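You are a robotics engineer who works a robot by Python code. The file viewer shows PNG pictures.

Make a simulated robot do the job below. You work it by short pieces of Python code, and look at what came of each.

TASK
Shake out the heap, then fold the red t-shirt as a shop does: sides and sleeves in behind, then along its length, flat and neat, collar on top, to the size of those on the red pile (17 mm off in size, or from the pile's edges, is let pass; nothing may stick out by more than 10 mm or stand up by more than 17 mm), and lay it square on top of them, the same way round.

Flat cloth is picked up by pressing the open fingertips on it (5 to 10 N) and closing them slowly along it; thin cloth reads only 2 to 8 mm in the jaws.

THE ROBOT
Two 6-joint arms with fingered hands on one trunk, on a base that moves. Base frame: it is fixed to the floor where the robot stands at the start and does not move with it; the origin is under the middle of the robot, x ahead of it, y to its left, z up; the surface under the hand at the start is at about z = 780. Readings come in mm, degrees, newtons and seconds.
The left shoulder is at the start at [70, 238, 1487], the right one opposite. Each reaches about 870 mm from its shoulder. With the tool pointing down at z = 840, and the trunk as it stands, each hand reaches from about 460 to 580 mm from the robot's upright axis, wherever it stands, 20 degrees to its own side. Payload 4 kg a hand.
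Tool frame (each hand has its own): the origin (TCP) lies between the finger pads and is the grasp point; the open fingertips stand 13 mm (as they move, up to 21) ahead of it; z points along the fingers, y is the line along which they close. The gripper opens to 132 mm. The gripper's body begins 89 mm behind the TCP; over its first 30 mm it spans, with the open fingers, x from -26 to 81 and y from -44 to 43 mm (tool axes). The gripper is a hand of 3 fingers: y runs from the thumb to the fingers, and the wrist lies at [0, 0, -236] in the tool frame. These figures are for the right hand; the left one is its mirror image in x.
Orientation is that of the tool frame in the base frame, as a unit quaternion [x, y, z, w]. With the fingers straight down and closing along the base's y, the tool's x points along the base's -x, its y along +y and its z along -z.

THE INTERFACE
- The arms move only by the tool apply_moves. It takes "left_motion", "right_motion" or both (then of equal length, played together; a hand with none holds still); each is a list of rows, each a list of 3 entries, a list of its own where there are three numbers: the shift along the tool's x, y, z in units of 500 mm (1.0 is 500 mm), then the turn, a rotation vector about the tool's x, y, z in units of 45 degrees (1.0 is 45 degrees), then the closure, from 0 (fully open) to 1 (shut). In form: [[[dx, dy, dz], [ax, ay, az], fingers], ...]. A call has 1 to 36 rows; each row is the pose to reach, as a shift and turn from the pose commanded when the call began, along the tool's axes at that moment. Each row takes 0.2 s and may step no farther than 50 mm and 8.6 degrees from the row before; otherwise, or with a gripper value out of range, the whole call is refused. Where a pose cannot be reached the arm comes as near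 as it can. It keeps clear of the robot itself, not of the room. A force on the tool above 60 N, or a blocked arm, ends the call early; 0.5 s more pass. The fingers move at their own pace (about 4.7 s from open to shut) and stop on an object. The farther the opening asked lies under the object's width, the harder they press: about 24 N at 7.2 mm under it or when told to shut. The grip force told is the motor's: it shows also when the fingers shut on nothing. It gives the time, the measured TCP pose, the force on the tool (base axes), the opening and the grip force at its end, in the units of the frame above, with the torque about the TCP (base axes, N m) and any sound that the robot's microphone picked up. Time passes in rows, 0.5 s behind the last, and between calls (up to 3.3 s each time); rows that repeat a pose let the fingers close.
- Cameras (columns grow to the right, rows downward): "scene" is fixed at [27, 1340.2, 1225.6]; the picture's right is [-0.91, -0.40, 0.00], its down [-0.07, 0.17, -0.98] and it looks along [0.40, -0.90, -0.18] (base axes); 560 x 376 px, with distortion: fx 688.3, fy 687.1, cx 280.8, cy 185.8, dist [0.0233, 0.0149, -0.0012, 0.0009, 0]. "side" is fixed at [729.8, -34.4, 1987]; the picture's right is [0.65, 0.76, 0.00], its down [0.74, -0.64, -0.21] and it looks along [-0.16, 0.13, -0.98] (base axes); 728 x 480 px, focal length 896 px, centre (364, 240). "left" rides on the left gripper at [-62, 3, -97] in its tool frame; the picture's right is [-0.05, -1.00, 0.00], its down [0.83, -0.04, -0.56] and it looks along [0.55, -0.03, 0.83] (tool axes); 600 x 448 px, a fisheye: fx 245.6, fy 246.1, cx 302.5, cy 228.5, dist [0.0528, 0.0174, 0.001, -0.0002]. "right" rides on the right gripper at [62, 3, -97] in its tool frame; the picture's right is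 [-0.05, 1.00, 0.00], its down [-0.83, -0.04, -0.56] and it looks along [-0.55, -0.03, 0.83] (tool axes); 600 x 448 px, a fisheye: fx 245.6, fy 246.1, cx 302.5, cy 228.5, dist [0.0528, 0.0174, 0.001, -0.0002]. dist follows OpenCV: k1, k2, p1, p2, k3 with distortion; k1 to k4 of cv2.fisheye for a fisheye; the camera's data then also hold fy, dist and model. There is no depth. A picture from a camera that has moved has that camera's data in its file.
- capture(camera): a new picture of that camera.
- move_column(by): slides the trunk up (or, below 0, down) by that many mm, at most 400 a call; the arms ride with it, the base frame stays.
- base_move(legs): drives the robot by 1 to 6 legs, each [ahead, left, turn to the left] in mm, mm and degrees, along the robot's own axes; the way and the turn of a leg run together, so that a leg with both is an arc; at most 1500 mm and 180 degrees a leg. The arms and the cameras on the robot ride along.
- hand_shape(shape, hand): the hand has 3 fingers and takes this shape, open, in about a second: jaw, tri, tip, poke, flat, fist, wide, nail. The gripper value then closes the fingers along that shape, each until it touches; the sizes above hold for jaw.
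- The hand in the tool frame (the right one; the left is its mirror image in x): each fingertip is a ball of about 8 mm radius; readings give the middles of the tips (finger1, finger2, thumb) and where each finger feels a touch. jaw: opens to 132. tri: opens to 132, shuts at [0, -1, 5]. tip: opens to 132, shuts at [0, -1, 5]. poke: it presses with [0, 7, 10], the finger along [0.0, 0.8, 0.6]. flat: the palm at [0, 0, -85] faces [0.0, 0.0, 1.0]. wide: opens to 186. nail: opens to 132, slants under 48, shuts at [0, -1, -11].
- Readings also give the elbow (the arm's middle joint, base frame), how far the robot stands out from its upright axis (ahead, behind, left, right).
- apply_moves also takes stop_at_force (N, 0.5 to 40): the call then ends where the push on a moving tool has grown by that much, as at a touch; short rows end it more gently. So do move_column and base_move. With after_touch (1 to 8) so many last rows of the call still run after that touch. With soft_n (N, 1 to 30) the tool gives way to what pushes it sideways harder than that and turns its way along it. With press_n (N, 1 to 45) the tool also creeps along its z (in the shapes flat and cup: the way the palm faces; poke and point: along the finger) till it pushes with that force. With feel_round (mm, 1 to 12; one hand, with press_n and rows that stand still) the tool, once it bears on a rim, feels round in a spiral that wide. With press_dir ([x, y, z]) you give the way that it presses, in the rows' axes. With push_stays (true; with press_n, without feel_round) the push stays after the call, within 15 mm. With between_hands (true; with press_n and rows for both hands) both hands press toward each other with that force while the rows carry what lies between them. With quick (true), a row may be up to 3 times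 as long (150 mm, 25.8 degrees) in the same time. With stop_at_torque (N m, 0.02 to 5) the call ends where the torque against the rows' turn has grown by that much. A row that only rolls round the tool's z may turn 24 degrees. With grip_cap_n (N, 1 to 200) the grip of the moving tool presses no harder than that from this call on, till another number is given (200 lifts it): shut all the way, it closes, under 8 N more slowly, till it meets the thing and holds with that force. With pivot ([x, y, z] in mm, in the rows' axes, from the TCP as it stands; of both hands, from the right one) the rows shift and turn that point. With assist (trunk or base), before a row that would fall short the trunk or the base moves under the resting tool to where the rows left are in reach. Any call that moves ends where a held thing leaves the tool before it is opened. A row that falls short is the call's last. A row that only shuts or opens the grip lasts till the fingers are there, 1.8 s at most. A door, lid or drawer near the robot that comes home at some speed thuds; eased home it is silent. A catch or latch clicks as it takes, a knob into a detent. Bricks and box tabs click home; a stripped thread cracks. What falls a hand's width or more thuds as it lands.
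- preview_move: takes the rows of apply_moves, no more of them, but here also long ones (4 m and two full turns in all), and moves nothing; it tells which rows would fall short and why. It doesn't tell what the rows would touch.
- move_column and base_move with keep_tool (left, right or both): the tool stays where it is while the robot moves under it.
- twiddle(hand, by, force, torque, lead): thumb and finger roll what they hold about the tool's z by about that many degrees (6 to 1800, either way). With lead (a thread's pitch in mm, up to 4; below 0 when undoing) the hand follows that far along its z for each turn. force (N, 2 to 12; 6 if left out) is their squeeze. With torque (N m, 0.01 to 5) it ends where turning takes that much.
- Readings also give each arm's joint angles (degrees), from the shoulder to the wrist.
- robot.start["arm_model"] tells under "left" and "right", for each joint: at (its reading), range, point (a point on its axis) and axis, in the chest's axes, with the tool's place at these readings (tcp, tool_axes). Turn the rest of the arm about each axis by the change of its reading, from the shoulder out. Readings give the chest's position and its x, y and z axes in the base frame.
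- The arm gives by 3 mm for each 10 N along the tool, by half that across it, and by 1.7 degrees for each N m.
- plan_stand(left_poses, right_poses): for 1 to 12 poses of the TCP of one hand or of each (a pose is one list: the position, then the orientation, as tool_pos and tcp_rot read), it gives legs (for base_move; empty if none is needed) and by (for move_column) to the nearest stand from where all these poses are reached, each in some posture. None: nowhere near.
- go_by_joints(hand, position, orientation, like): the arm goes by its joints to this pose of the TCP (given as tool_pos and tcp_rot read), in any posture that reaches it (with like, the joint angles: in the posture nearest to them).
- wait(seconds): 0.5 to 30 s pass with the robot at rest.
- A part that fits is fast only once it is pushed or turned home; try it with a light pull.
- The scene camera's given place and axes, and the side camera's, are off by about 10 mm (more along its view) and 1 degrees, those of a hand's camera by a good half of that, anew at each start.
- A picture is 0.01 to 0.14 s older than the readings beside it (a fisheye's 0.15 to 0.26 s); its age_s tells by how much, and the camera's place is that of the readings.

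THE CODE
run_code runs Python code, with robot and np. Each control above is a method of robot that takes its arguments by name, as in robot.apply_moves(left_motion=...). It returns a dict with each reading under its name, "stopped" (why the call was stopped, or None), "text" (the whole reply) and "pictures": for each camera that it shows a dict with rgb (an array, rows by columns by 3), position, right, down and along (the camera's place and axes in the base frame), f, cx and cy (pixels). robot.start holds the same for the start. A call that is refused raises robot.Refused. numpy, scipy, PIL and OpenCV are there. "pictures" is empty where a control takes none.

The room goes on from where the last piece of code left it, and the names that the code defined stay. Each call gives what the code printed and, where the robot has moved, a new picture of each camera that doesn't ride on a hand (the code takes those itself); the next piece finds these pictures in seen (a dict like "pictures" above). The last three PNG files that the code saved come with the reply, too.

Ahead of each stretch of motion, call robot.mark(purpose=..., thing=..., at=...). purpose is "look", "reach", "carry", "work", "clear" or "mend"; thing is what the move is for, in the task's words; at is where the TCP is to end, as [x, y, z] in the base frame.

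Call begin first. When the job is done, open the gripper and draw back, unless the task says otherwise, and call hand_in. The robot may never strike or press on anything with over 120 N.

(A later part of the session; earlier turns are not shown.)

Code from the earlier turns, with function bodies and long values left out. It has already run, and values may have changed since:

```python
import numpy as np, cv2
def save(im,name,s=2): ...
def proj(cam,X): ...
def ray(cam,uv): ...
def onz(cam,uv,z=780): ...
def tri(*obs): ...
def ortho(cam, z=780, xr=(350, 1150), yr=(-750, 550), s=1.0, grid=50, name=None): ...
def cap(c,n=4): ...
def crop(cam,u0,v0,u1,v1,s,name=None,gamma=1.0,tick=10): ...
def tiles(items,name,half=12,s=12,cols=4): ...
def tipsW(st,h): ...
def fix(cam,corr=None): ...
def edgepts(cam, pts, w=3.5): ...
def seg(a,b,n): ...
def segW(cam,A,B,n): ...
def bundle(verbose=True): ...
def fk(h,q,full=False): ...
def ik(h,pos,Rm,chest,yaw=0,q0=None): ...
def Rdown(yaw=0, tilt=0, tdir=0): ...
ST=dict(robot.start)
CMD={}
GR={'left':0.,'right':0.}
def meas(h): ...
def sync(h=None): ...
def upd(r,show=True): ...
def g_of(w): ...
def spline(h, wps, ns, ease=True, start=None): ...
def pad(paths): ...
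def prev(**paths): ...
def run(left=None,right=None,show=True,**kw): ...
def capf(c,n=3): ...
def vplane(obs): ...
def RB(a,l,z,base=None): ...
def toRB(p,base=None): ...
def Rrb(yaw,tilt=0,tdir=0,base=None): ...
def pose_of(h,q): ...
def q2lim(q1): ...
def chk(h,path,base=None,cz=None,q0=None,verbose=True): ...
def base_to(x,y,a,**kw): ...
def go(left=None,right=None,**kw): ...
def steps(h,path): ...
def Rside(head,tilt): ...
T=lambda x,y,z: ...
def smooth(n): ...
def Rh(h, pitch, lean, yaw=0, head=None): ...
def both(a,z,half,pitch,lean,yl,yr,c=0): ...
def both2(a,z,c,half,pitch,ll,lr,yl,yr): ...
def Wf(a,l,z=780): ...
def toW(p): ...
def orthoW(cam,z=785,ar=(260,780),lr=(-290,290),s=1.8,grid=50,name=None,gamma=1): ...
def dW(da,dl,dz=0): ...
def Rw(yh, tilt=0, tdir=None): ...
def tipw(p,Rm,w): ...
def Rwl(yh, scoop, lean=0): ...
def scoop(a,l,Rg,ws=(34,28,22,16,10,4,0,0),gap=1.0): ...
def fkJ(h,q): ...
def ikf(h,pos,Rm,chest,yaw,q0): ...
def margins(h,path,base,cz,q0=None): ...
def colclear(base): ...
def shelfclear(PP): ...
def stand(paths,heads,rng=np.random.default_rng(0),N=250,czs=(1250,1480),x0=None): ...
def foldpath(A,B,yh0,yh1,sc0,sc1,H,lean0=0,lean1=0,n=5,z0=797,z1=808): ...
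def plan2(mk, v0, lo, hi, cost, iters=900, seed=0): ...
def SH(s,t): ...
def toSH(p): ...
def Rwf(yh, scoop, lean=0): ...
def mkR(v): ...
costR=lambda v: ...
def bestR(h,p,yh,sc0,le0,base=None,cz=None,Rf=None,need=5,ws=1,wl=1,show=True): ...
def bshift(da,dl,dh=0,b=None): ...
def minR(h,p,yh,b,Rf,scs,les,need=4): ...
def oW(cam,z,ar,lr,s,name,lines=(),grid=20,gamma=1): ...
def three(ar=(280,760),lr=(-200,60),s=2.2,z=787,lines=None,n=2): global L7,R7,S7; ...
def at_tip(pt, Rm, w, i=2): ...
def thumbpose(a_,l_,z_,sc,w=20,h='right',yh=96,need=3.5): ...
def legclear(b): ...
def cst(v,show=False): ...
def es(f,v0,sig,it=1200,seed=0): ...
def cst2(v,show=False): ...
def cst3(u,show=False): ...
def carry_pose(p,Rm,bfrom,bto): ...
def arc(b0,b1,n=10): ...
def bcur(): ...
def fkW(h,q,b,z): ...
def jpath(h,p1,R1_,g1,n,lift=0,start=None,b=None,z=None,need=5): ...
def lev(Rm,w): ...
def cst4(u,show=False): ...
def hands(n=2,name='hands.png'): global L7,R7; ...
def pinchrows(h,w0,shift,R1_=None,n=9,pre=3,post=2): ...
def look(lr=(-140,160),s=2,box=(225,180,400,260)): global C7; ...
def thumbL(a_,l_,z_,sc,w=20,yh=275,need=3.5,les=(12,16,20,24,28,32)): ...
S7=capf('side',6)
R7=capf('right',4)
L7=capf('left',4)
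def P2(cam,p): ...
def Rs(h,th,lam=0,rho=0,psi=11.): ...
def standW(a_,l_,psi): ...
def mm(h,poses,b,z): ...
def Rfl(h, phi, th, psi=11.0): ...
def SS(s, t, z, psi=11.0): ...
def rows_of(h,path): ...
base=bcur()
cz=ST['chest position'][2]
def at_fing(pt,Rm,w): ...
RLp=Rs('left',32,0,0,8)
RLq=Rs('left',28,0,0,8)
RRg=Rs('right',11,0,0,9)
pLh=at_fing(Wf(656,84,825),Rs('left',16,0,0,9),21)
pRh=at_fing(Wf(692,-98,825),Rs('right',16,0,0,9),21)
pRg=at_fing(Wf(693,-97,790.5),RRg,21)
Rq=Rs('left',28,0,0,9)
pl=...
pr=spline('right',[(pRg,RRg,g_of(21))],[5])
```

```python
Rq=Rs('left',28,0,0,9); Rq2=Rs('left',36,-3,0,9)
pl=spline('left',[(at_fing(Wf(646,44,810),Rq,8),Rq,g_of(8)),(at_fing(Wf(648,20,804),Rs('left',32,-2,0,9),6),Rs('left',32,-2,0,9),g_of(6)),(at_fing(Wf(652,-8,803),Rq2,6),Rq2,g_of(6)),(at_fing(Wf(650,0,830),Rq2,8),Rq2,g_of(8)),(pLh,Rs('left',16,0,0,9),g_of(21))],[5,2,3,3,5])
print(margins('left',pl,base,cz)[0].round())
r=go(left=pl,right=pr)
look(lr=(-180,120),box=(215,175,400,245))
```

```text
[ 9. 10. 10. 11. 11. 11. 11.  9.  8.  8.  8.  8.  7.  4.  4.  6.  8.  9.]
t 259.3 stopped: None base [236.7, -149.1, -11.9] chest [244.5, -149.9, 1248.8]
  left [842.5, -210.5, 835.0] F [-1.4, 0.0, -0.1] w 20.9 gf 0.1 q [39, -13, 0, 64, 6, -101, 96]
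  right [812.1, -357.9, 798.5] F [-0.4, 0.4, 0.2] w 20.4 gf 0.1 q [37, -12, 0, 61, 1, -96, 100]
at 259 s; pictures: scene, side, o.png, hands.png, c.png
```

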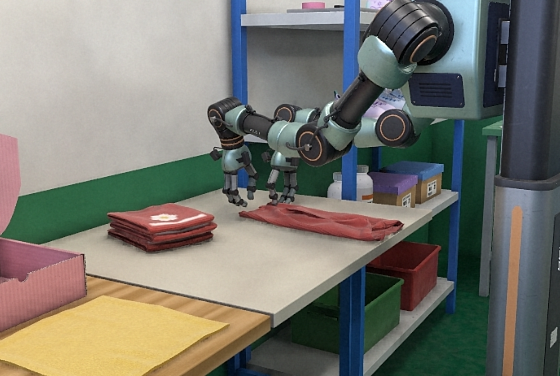

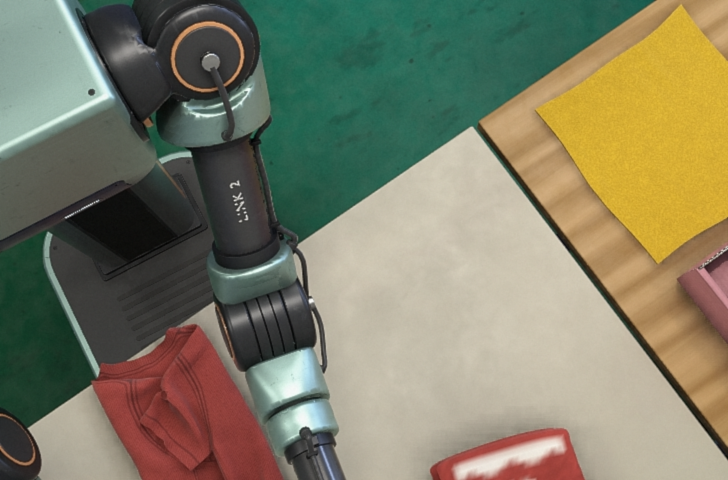

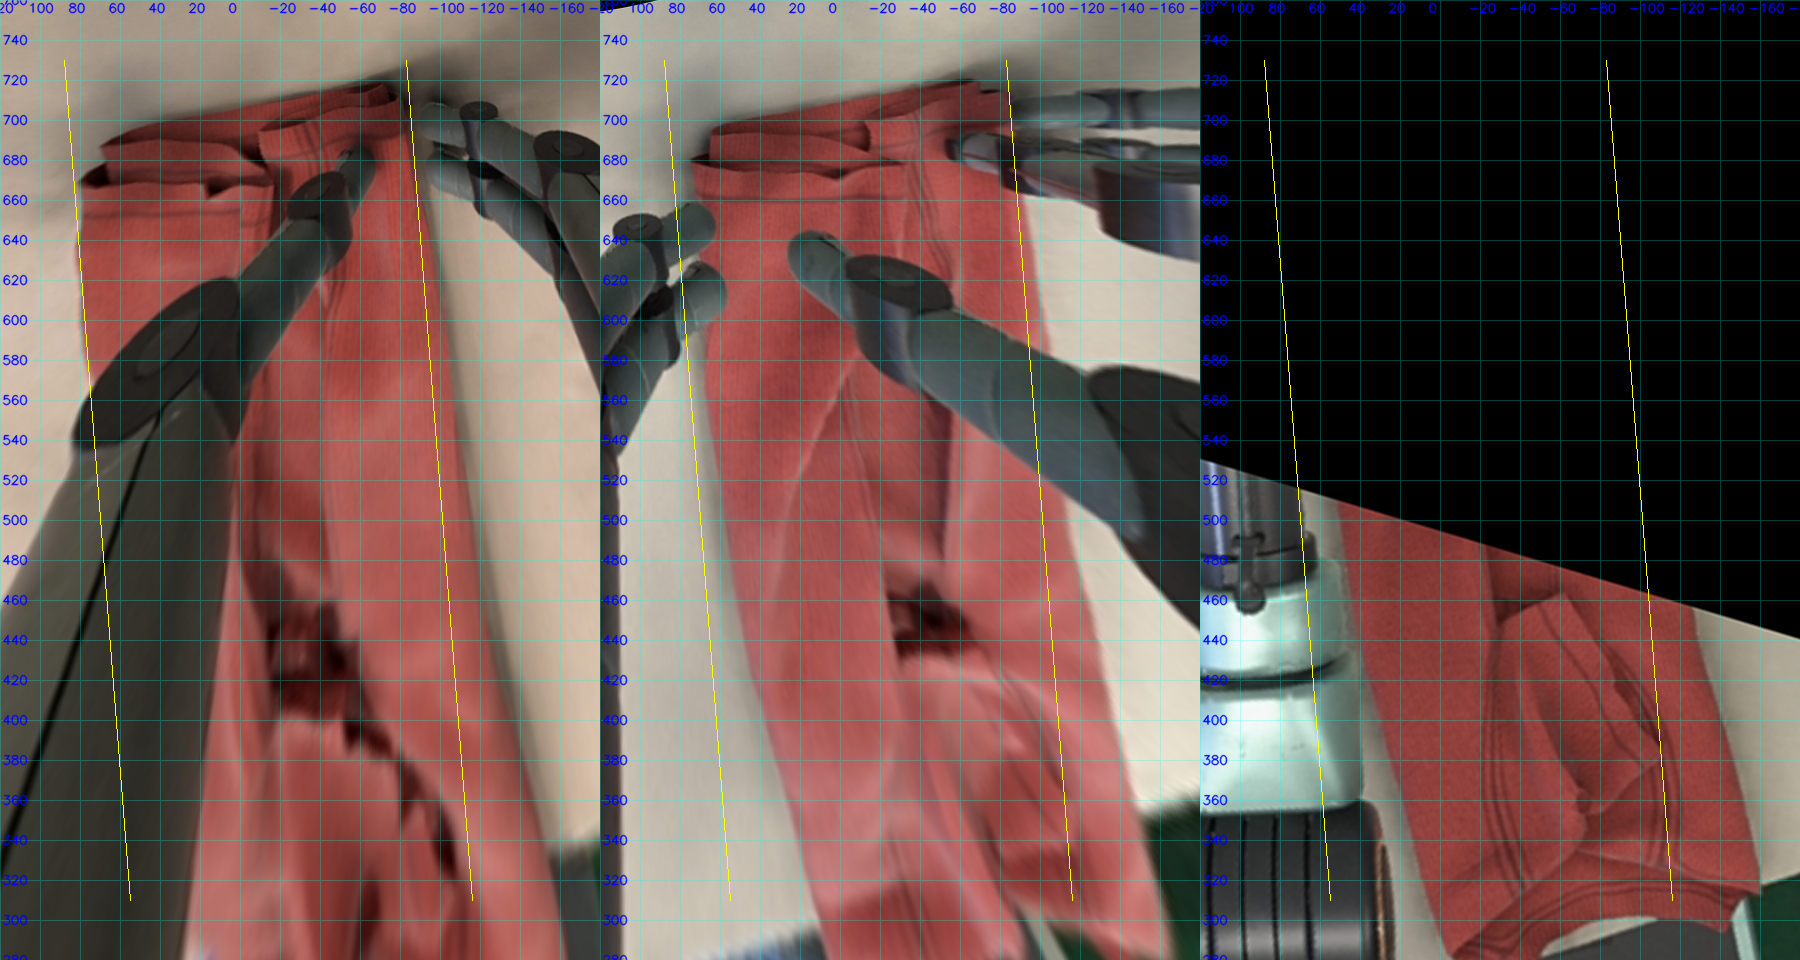

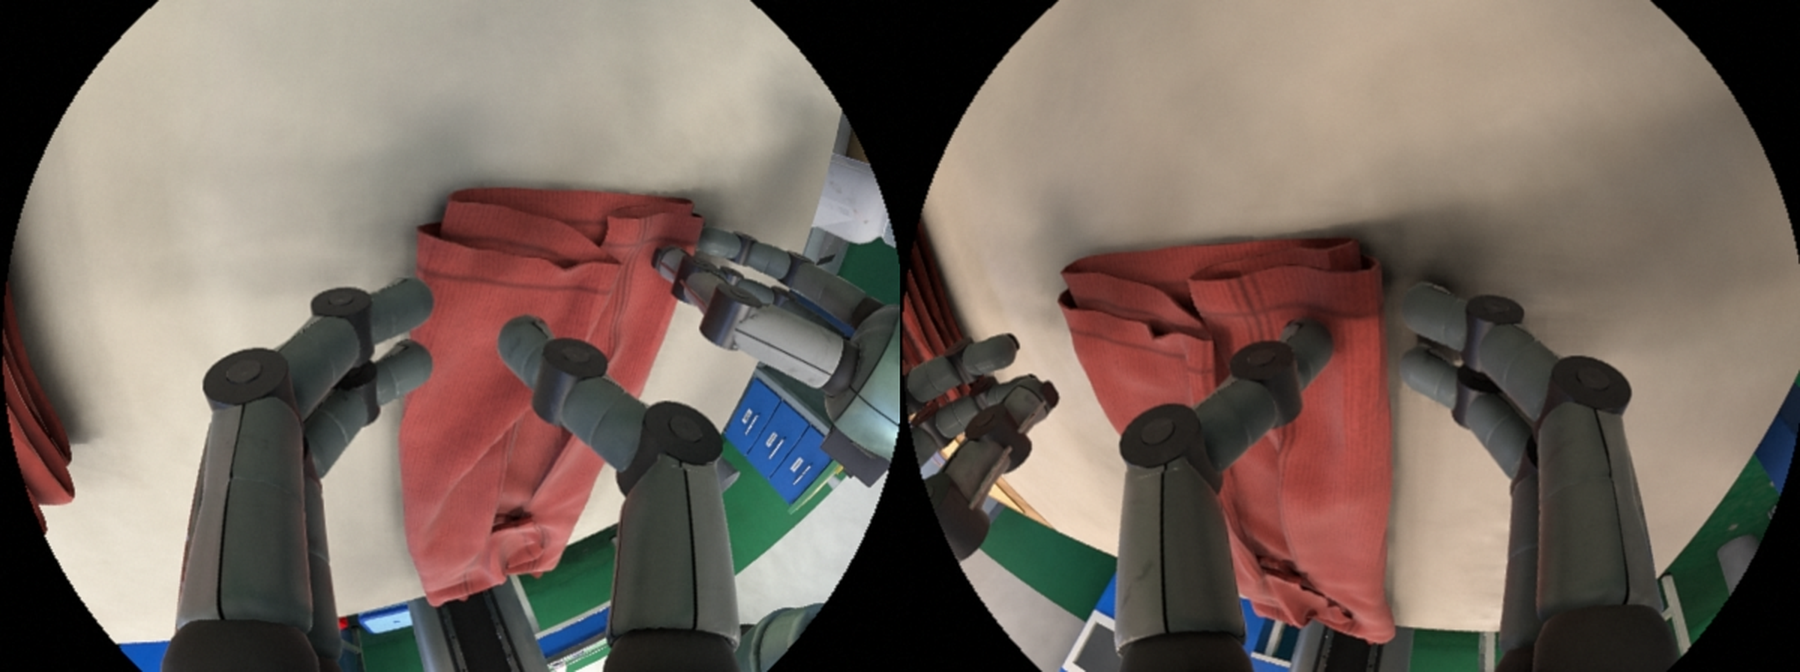

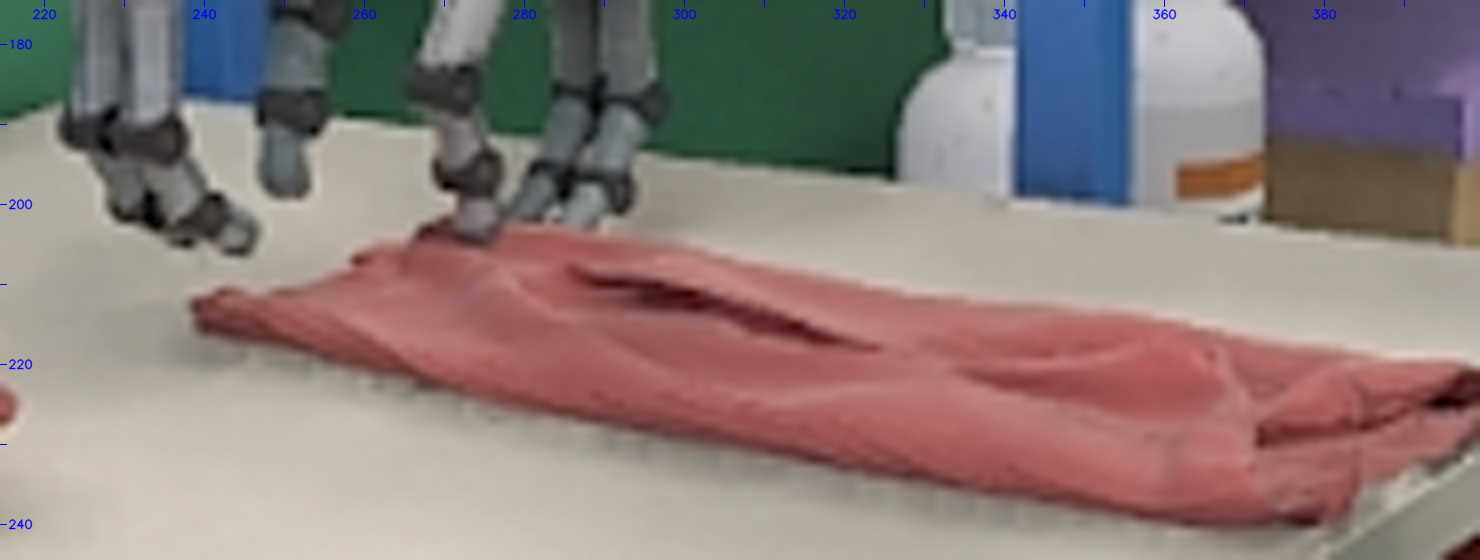

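```python
RLg=Rs('left',9,-2,0,9); RRg=Rs('right',8.5,-1,0,9)
pLg=at_fing(Wf(654,82,790.5),RLg,21); pRg=at_fing(Wf(690,-96,790.5),RRg,21)
pl=spline('left',[(pLg,RLg,g_of(21))],[5]); pr=spline('right',[(pRg,RRg,g_of(21))],[5])
print(margins('left',pl,base,cz)[0].round(),margins('right',pr,base,cz)[0].round())
robot.mark(purpose='reach',thing='hem corners of the red t-shirt',at=pLg.round().tolist())
r=go(left=pl,right=pr)
et=dW(-np.sin(np.radians(9)),np.cos(np.radians(9)))
pl=pinchrows('left',21,-et*10+[0,0,0],Rs('left',17,-2,0,9),n=8); pr=pinchrows('right',21,et*10,Rs('right',17,-1,0,9),n=8)
print(margins('left',pl,base,cz)[0].round(),margins('right',pr,base,cz)[0].round())
r=go(left=pl,right=pr,press_n=7)
print(ST['left_fingertips'],ST['right_fingertips'],toW(meas('left')[0]),toW(meas('right')[0]))
hands()
```

```text
[9. 7. 5. 4. 4.] [9. 9. 8. 7. 7.]
t 260.9 stopped: None base [236.7, -149.1, -11.9] chest [244.5, -150.2, 1248.8]
  left [840.2, -212.6, 798.3] F [-0.9, 0.2, 0.0] w 20.9 gf 0.0 q [40, -15, 0, 54, -2, -96, 97]
  right [810.4, -355.9, 797.7] F [-0.1, 0.2, 0.0] w 20.6 gf 0.1 q [38, -13, 0, 58, -2, -97, 101]
[ 4.  4.  4.  4.  5.  6.  7.  8.  8.  9. 10. 10. 10.] [ 7.  7.  7.  8.  8.  9. 10. 11. 12. 13. 14. 14. 14.]
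t 263.8 stopped: None base [236.7, -149.1, -11.9] chest [242.3, -149.6, 1248.8]
  left [837.3, -223.0, 792.2] F [-1.4, 2.8, 7.3] w 6.5 gf 23.8 q [40, -13, 0, 52, 7, -94, 96]
  right [812.7, -344.8, 792.5] F [-1.0, -1.9, 6.5] w 7.7 gf 23.7 q [37, -11, 0, 58, 8, -94, 100]
[[-12.2, 5.7, 3.1], [12.1, 6.5, 2.6], [0.1, -5.4, -0.4]] [[12.5, 8.7, 3.0], [-13.0, 7.8, 2.4], [-0.1, -6.1, 1.1]] [659.16787674  52.80445314] [685.59981614 -68.61116604]
at 264 s; pictures: scene, side, hands.png
```

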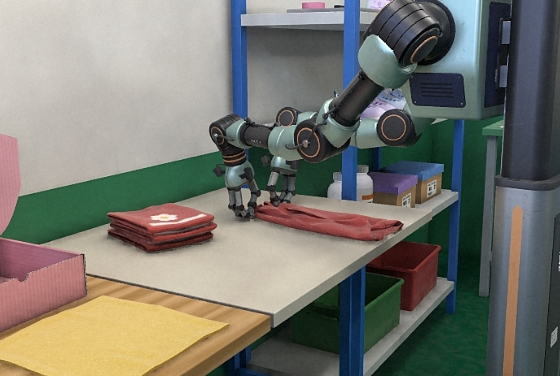

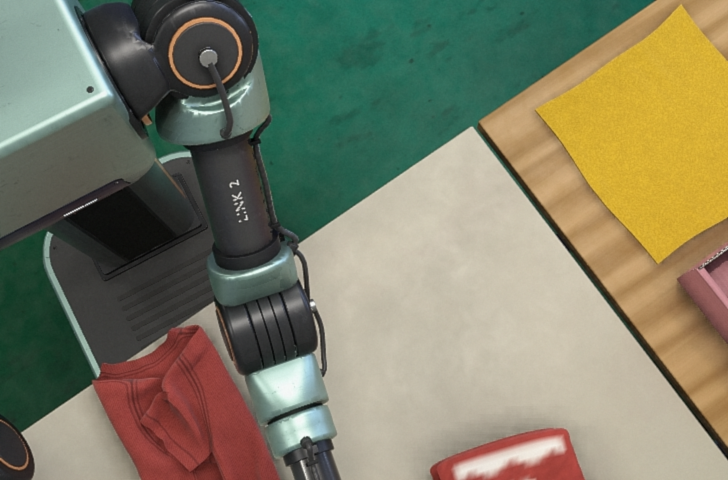

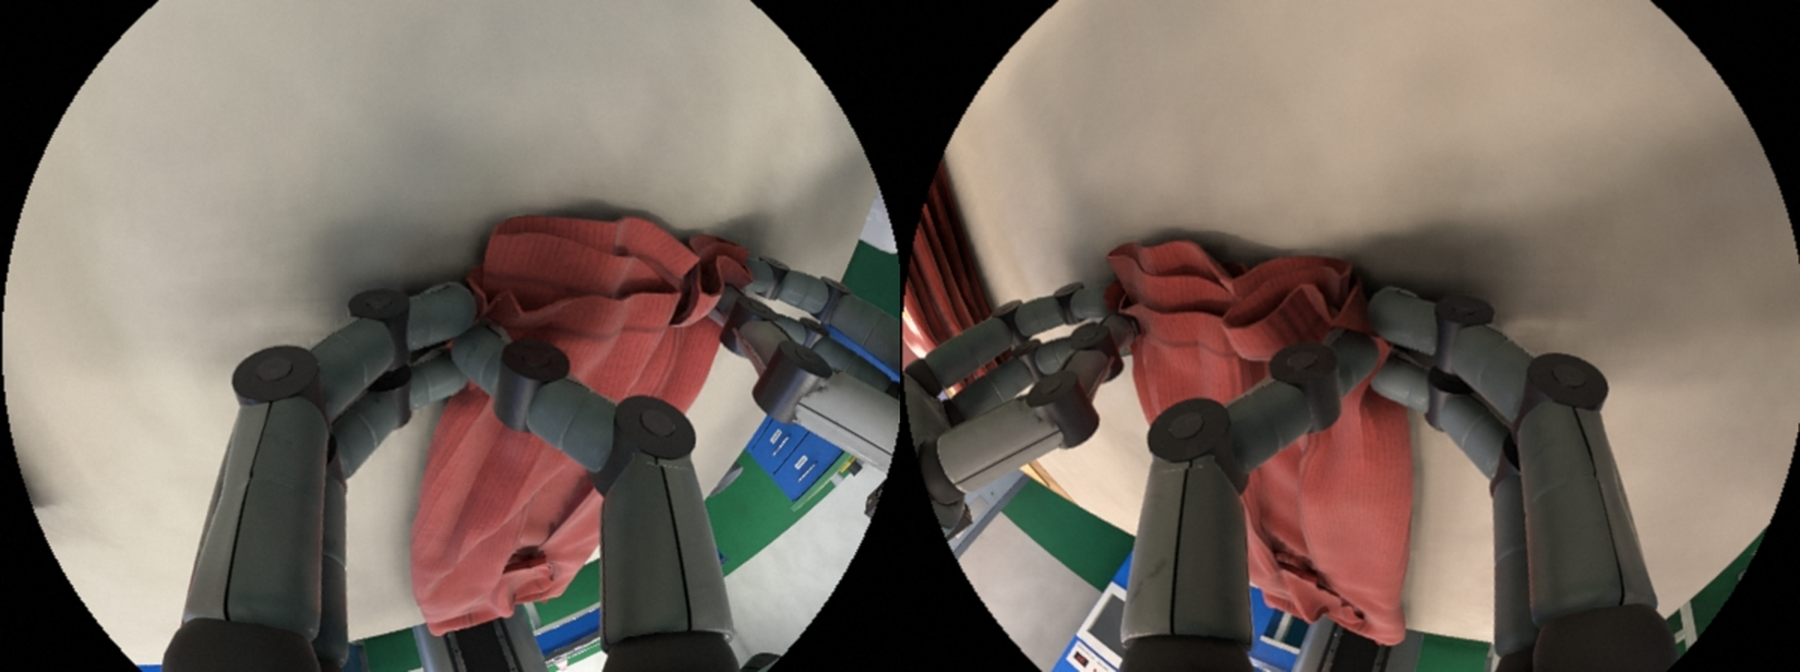

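```python
M0=(toW(meas('left')[0])+toW(meas('right')[0]))/2; print(M0)
def SS(s,t,z,psi=11.3,psi2=None):
    c,s_=np.cos(np.radians(psi)),np.sin(np.radians(psi)); p2=np.radians(12.3 if psi2 is None else psi2)
    return Wf(M0[0]+s*c-t*np.sin(p2),M0[1]+s*s_+t*np.cos(p2),z)
keyA=[(-2,66,815,4,23),(-16,70,850,16,32),(-46,71,898,40,42),(-86,72,932,70,48)]
PA={h:spline(h,[(SS(s_,sg*t_,zz),Rfl(h,ph,th,11),1) for s_,t_,zz,ph,th in keyA],[3,3,4,5]) for h,sg in (('left',1),('right',-1))}
keyB=[(-272,72,932,70,48),(-300,72,908,105,78),(-325,72,875,140,106),(-345,72,840,168,126),(-353,72,820,180,134)]
bB=bshift(-186*np.cos(np.radians(11.3)),-186*np.sin(np.radians(11.3)),b=bcur())
for h,sg in (('left',1),('right',-1)):
    m,PP,Q=margins(h,PA[h],bcur(),cz); print(h,m.round(),round(shelfclear(PP)),Q[-1].round())
    m,PP,Q=mm(h,[(SS(s_,sg*t_,zz),Rfl(h,ph,th,12)) for s_,t_,zz,ph,th in keyB]+[(SS(-400,sg*72,785),Rfl(h,180,135,13))],bB,cz); print(m.round(),Q.round()[:,[4,5,6]].tolist())
prev(**PA)
```

```text
[672.38384644  -7.90335645]
left [10. 10. 10.  9.  9. 10. 10. 10. 14. 18. 21. 24. 27. 29. 29.] 349 [ -8.   1.   0. 114.  63. -58.  44.]
[28. 36. 13. 11. 15. 19.] [[62.0, -57.0, 44.0], [102.0, -79.0, -17.0], [84.0, -102.0, -51.0], [59.0, -104.0, -70.0], [46.0, -100.0, -79.0], [44.0, -96.0, -82.0]]
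right [14. 15. 16. 16. 17. 19. 19. 21. 25. 30. 32. 30. 29. 29. 29.] 38 [ -8.   5.   0. 114.  65. -55.  46.]
[29. 35. 12. 11. 15. 18.] [[67.0, -55.0, 45.0], [105.0, -80.0, -18.0], [86.0, -103.0, -52.0], [62.0, -104.0, -71.0], [50.0, -100.0, -79.0], [48.0, -97.0, -83.0]]
left 15 max step (17.3, 7.5)
right 15 max step (17.3, 7.5)
every row is in reach
left fingertips at the last pose, as now bent (base frame): [[765.0, -195.0, 938.0], [757.0, -194.0, 915.0], [751.0, -198.0, 930.0]]
right fingertips at the last pose, as now bent (base frame): [[738.0, -341.0, 937.0], [730.0, -340.0, 915.0], [725.0, -331.0, 930.0]]
at 264 s; pictures: scene, side
```

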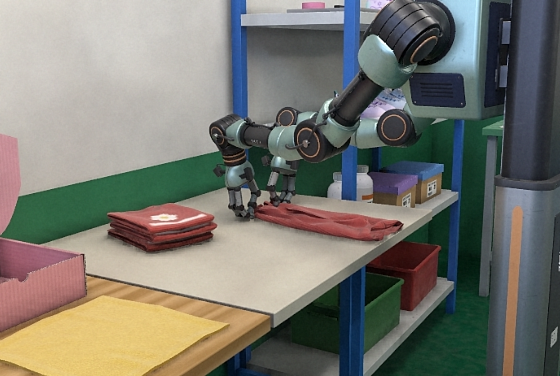

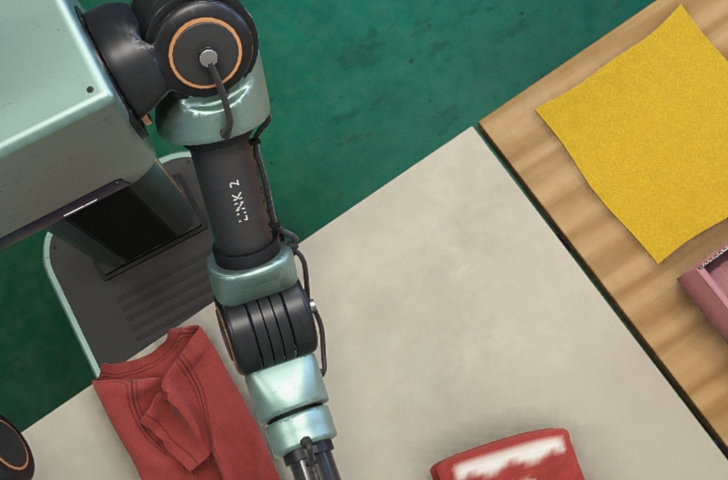

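```python
PA={h:spline(h,[(SS(s_,sg*t_,zz),Rfl(h,ph,th-(3 if h=='right' else 0),11),1) for s_,t_,zz,ph,th in keyA],[3,3,4,5]) for h,sg in (('left',1),('right',-1))}
m,PP,Q=margins('right',PA['right'],bcur(),cz); print(m.round(),shelfclear(PP))
robot.mark(purpose='work',thing='the red t-shirt, folded along its length',at=SS(-353,0,820).round().tolist())
r=go(**PA)
hands(); C7=capf('scene',3); crop(C7,225,120,425,260,7,'c.png',gamma=0.8)
```

```text
[13. 13. 13. 12. 12. 13. 14. 15. 19. 23. 26. 28. 27. 27. 27.] 48.646791472770715
t 267.3 stopped: None base [236.7, -149.1, -11.9] chest [242.3, -149.6, 1248.8]
  left [754.9, -195.0, 928.4] F [-1.4, 0.1, -0.8] w 2.6 gf 24.2 q [-8, 0, 0, 114, 63, -58, 44]
  right [726.9, -336.5, 928.6] F [-1.6, -0.2, -0.1] w 6.7 gf 24.6 q [-10, 3, 0, 116, 61, -53, 47]
  ! left off by [-0.3 -0.1 -3.6]
  ! right off by [ 0.1 -0.5 -3.4]
at 268 s; pictures: scene, side, hands.png, c.png
```

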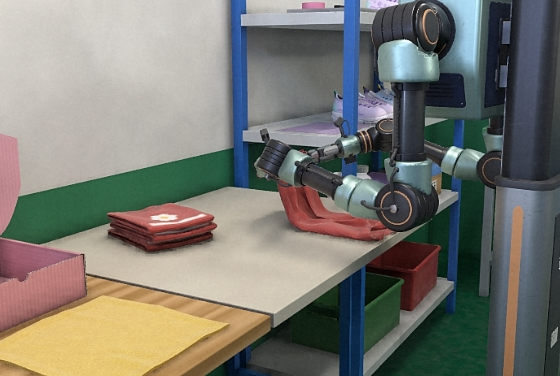

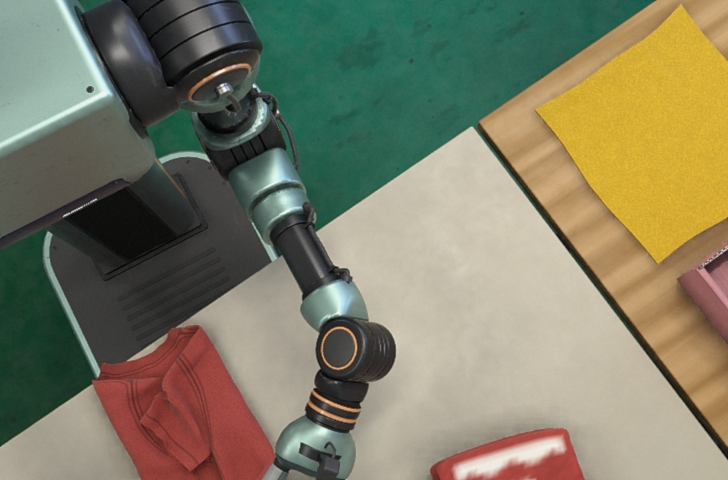

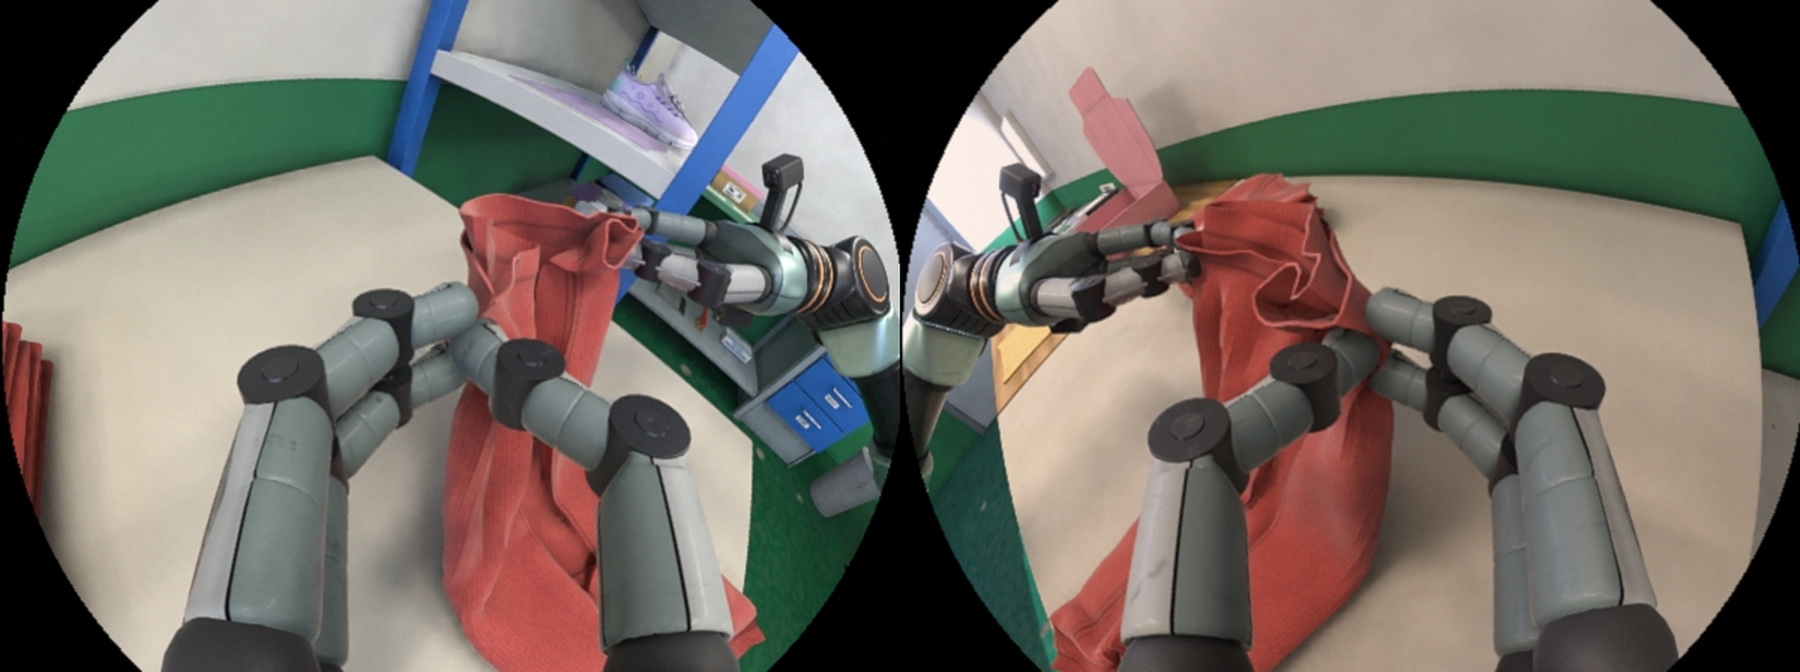

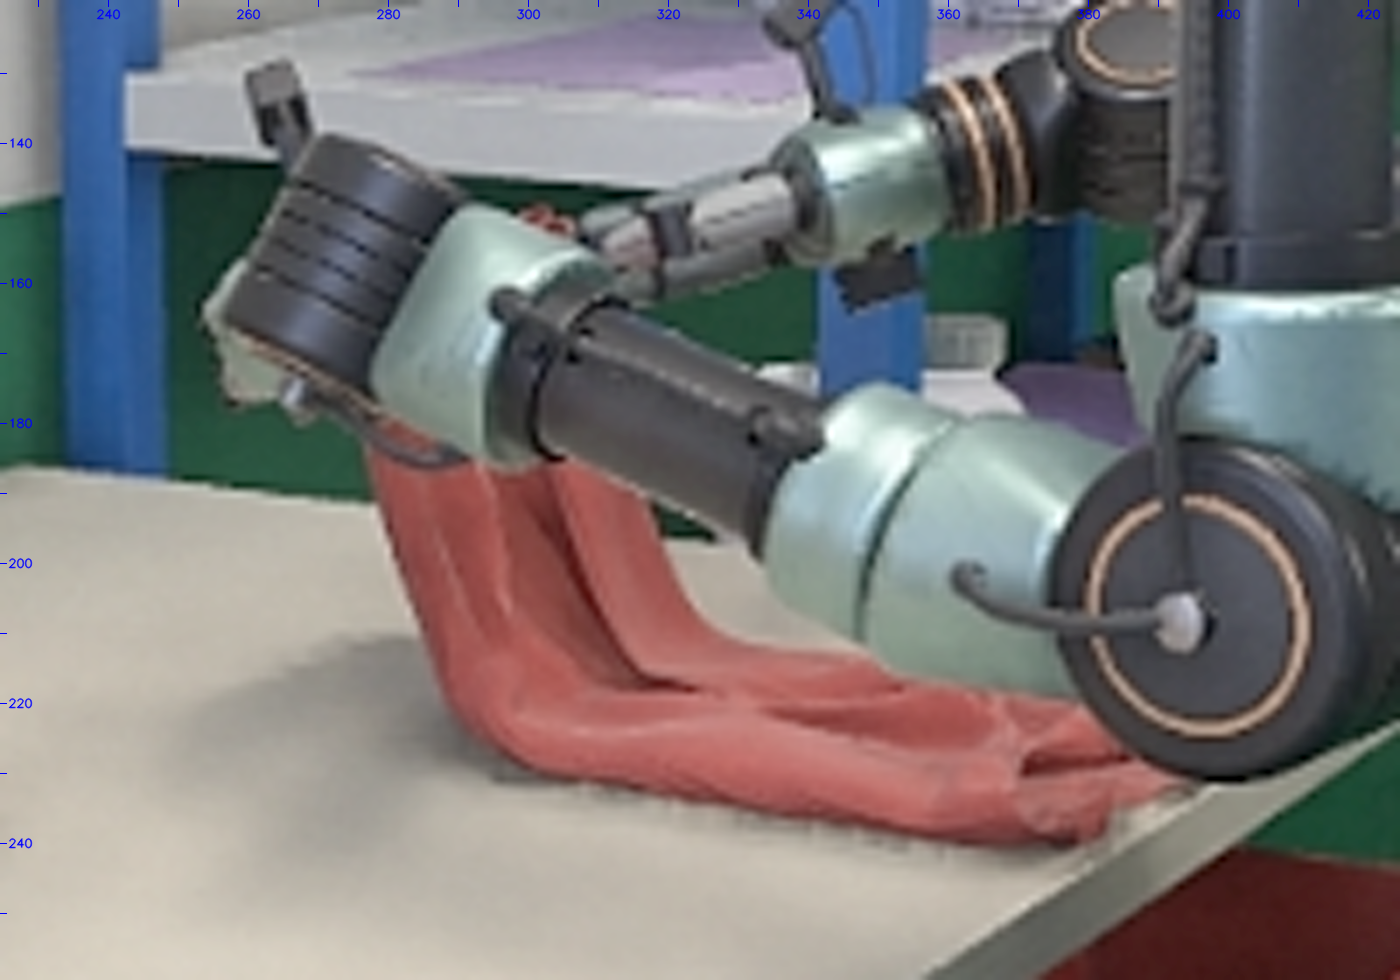

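```python
crop(L7,280,110,450,300,6,'l.png',gamma=0.7); crop(R7,160,100,340,300,6,'r.png',gamma=0.7)
```

```text
at 268 s; pictures: l.png, r.png
```

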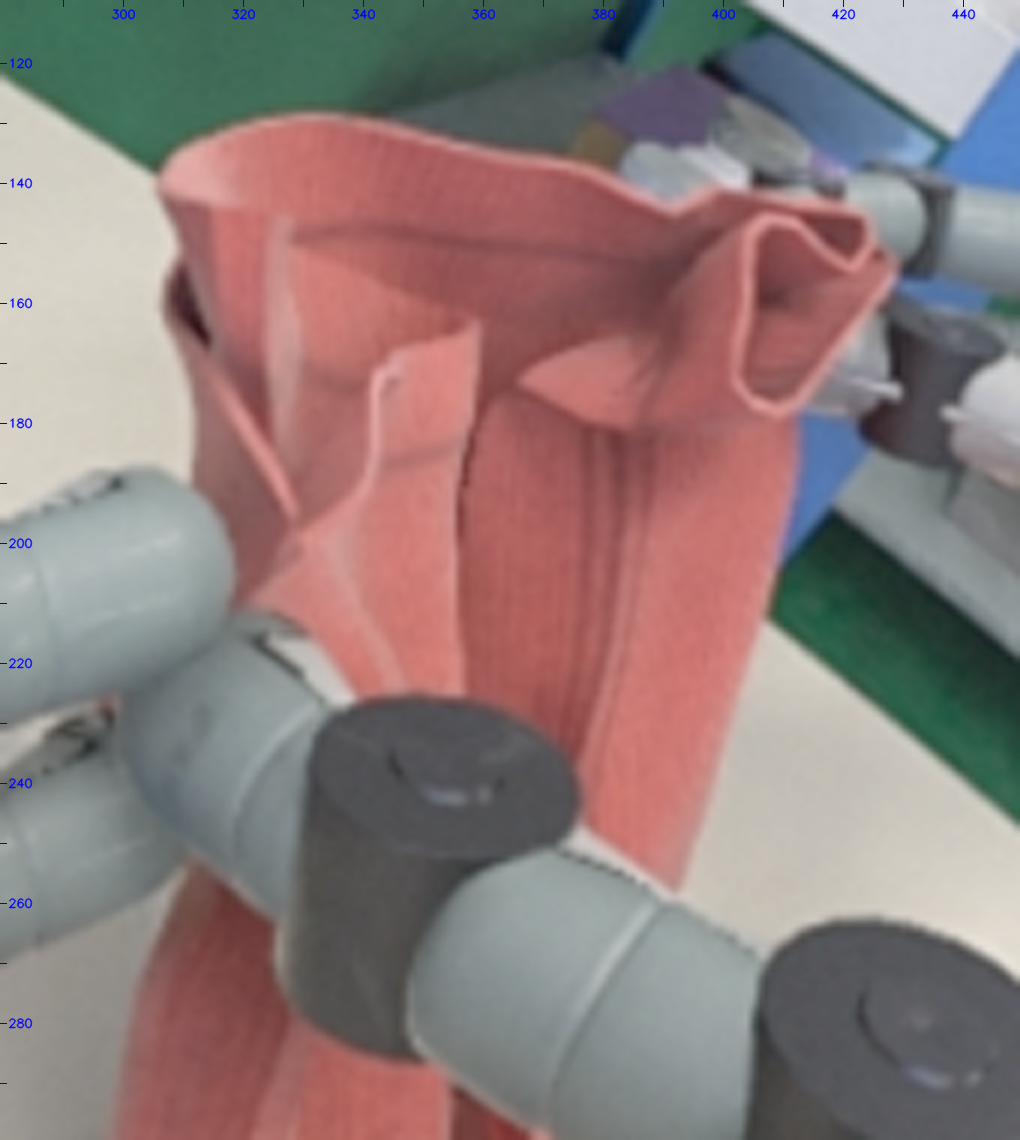

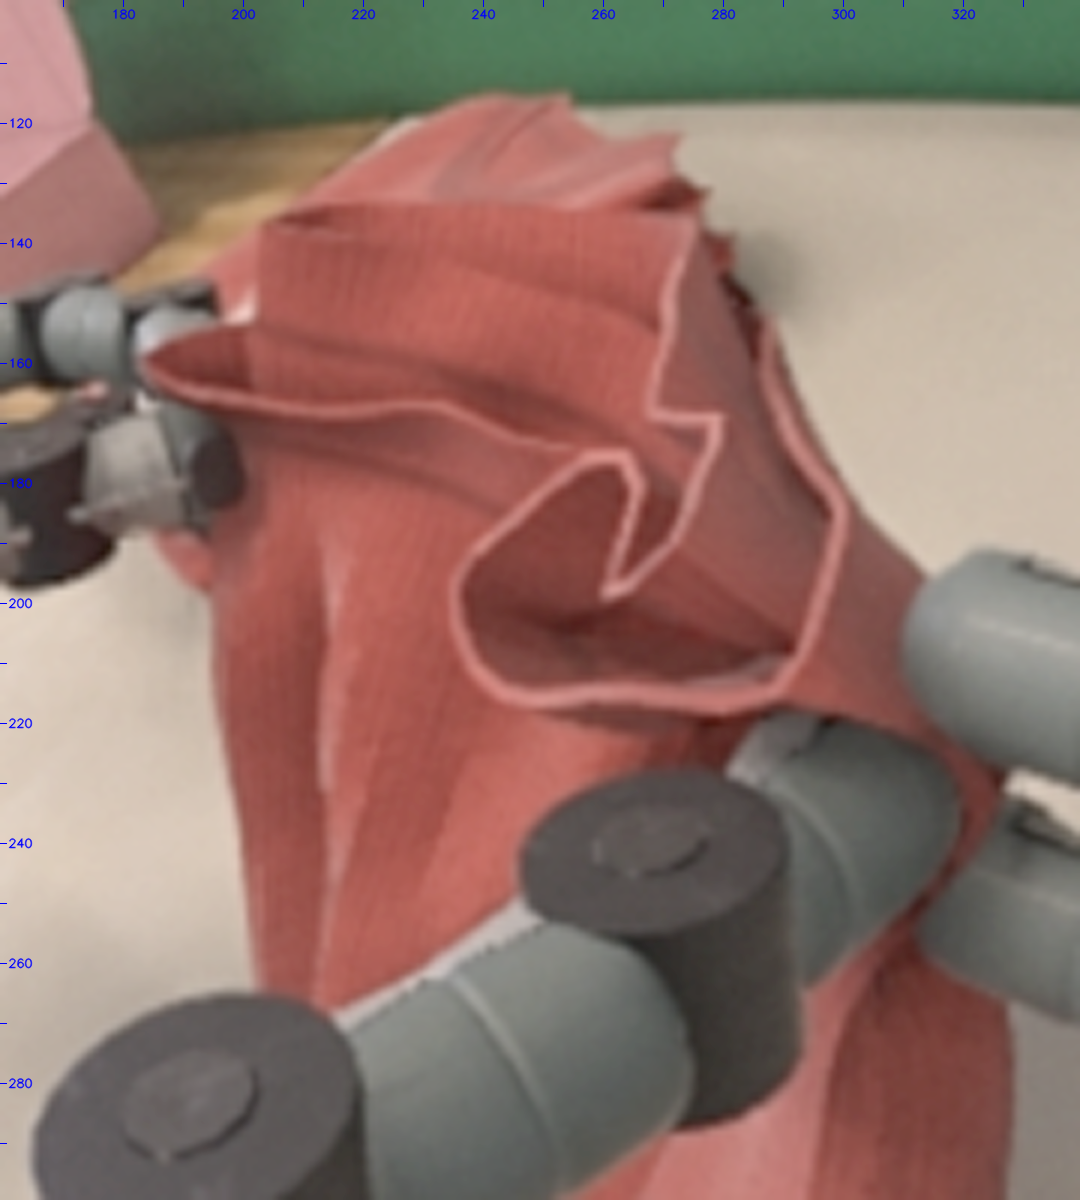

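```python
bB=bshift(-182*np.cos(np.radians(11.3)),-182*np.sin(np.radians(11.3)),b=np.array(ST['robot x, y, heading']))
r=base_to(*bB); base=bcur(); cz=ST['chest position'][2]
print(toW(meas('left')[0]),toW(meas('right')[0]),toW(SS(-268,0,0)))
hands(); C7=capf('scene',3); crop(C7,255,120,455,260,7,'c.png',gamma=0.8)
```

```text
t 269.8 stopped: None base [66.8, -110.9, -12.0] chest [67.9, -111.3, 1248.8]
  left [580.7, -155.9, 928.8] F [-1.5, 0.0, -0.9] w 2.4 gf 24.2 q [-8, 0, 0, 114, 63, -58, 44]
  right [553.3, -296.9, 928.7] F [-1.5, -0.2, 0.6] w 6.7 gf 24.2 q [-10, 3, 0, 116, 61, -53, 47]
[397.23815948  11.10561366] [ 428.82364093 -129.01618108] [409.57911795 -60.41692311]
at 270 s; pictures: scene, side, hands.png, c.png
```

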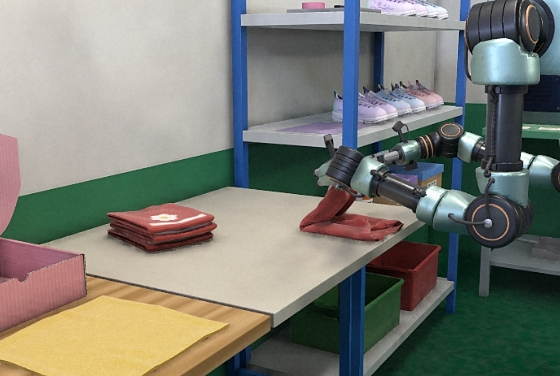

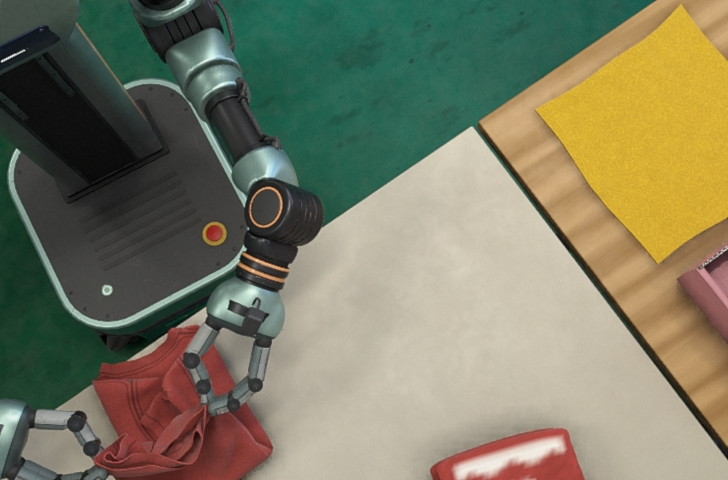

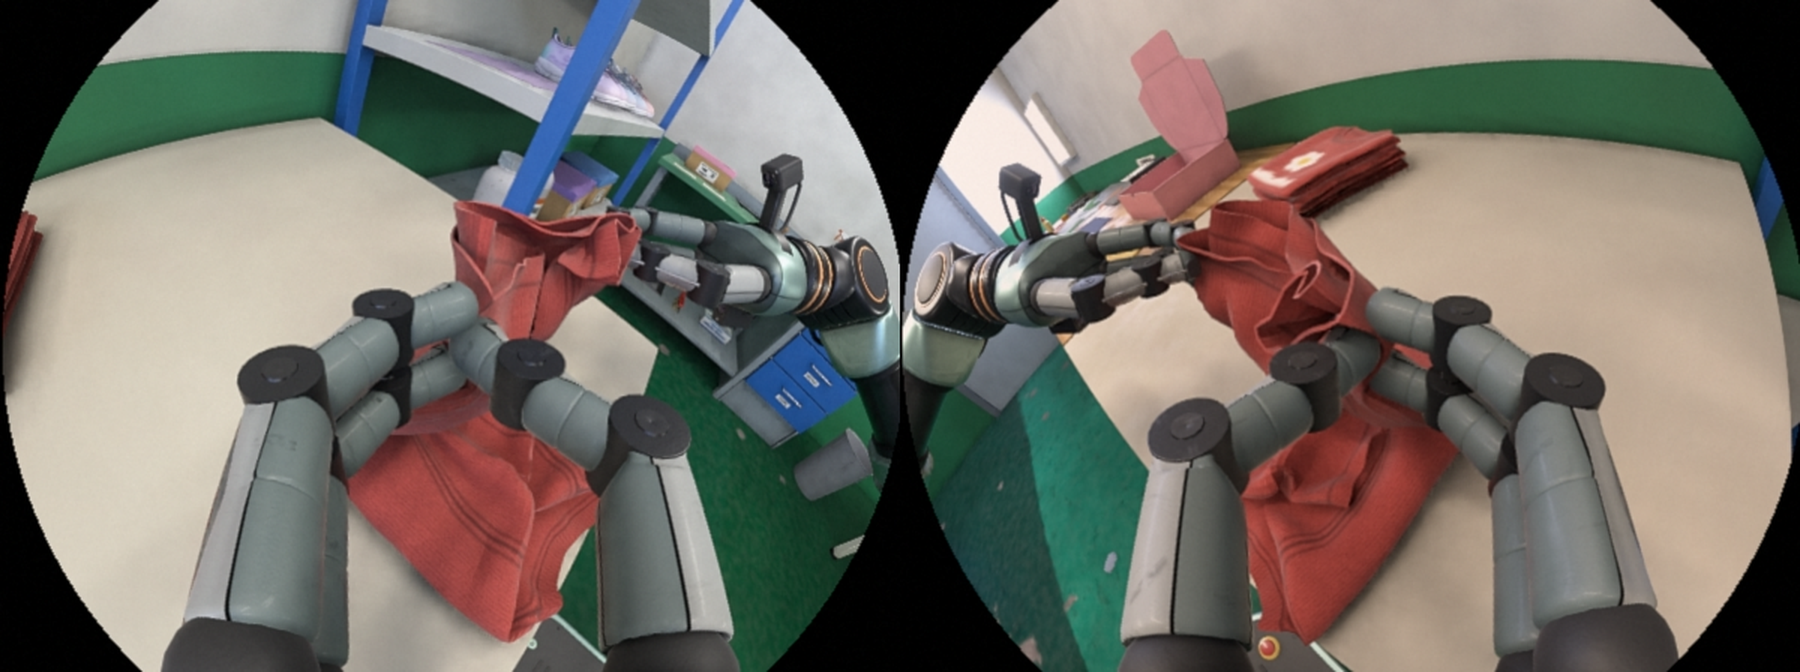

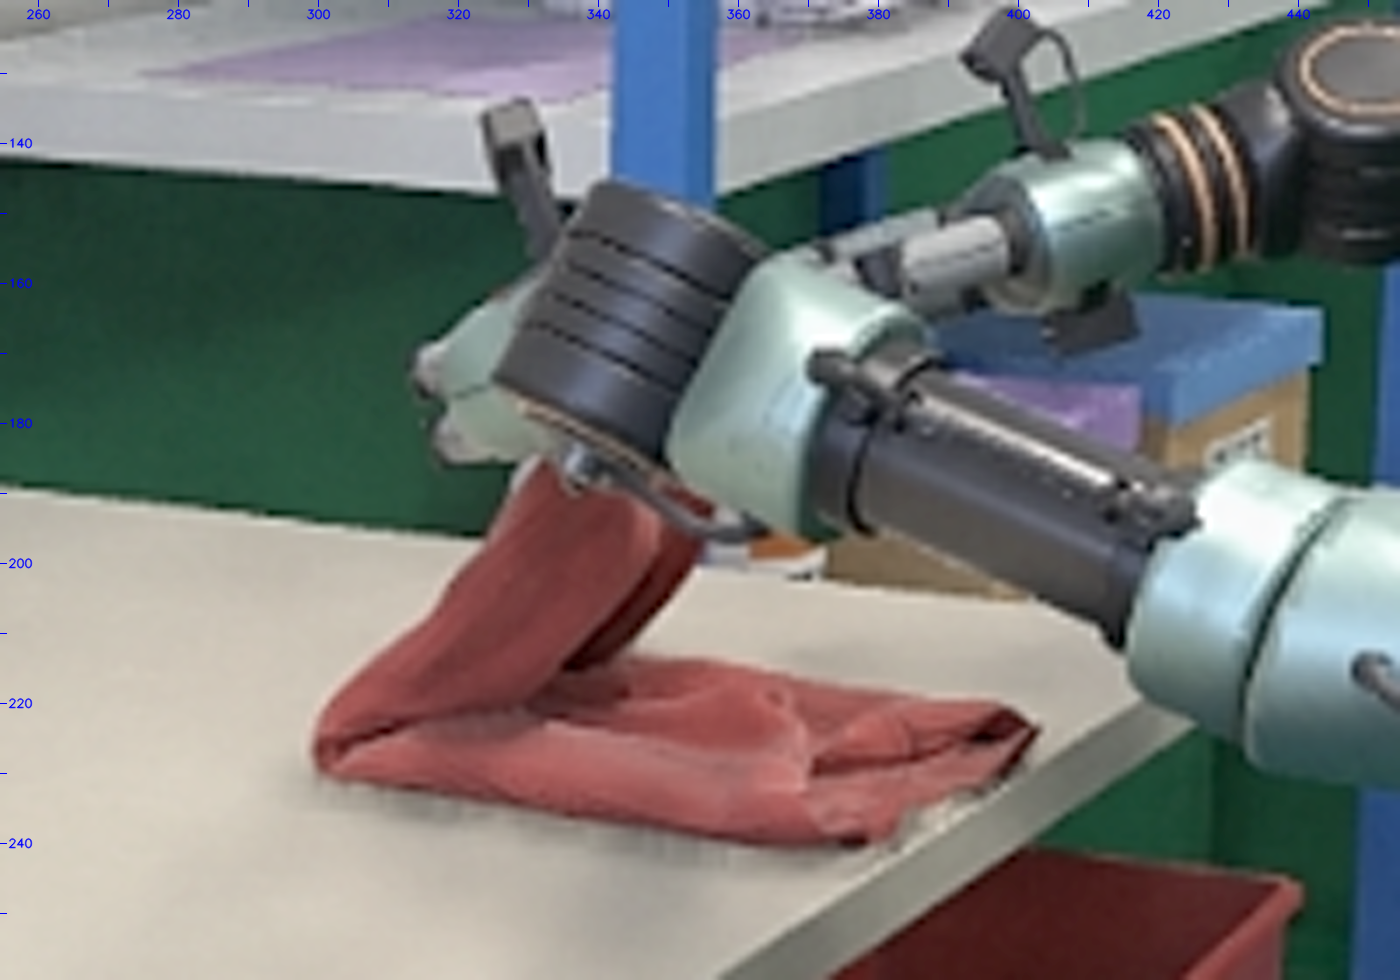

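```python
keyB=[(-296,74,908,105,76),(-323,75,876,140,104),(-343,76,845,166,124),(-351,76,826,178,133)]
PB={h:spline(h,[(SS(s_,sg*t_,zz,psi2=12.6),Rfl(h,ph,th,12.5),1) for s_,t_,zz,ph,th in keyB],[7,6,5,3]) for h,sg in (('left',1),('right',-1))}
for h in PB:
    m,PP,Q=margins(h,PB[h],base,cz); print(h,m.round(),round(shelfclear(PP)))
prev(**PB)
r=go(**PB)
FL=[[(263-0.325*l_,l_) for l_ in (-200,100)]]
def look2(ar=(220,540),lr=(-210,90),z=800,box=(270,180,430,260)):
    global S7,C7
    S7=capf('side',4); oW(S7,z,ar,lr,3.2,'o.png',FL); hands(); C7=capf('scene',4); crop(C7,*box,8,'c.png',gamma=0.8)
look2()
```

```text
left [30. 33. 37. 41. 46. 46. 40. 35. 30. 26. 21. 18. 15. 14. 13. 13. 12. 12.
 13. 14. 14.] 553
right [29. 32. 36. 41. 46. 45. 39. 33. 28. 23. 19. 15. 12. 12. 11. 11. 11. 11.
 12. 13. 13.] 117
left 21 max step (8.3, 8.2)
right 21 max step (8.3, 8.2)
every row is in reach
left fingertips at the last pose, as now bent (base frame): [[484.0, -137.0, 828.0], [507.0, -143.0, 827.0], [497.0, -132.0, 822.0]]
right fingertips at the last pose, as now bent (base frame): [[458.0, -274.0, 829.0], [481.0, -278.0, 829.0], [467.0, -285.0, 822.0]]
t 274.6 stopped: None base [66.7, -110.9, -12.0] chest [68.6, -111.5, 1248.8]
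  left [496.6, -134.4, 826.1] F [-1.9, 0.7, 0.2] w 1.7 gf 24.0 q [3, 0, 0, 103, 48, -102, -76]
  right [467.4, -282.9, 826.5] F [-0.9, 0.2, 0.3] w 6.7 gf 23.8 q [4, 4, 0, 102, 52, -102, -77]
at 275 s; pictures: scene, side, o.png, hands.png, c.png
```

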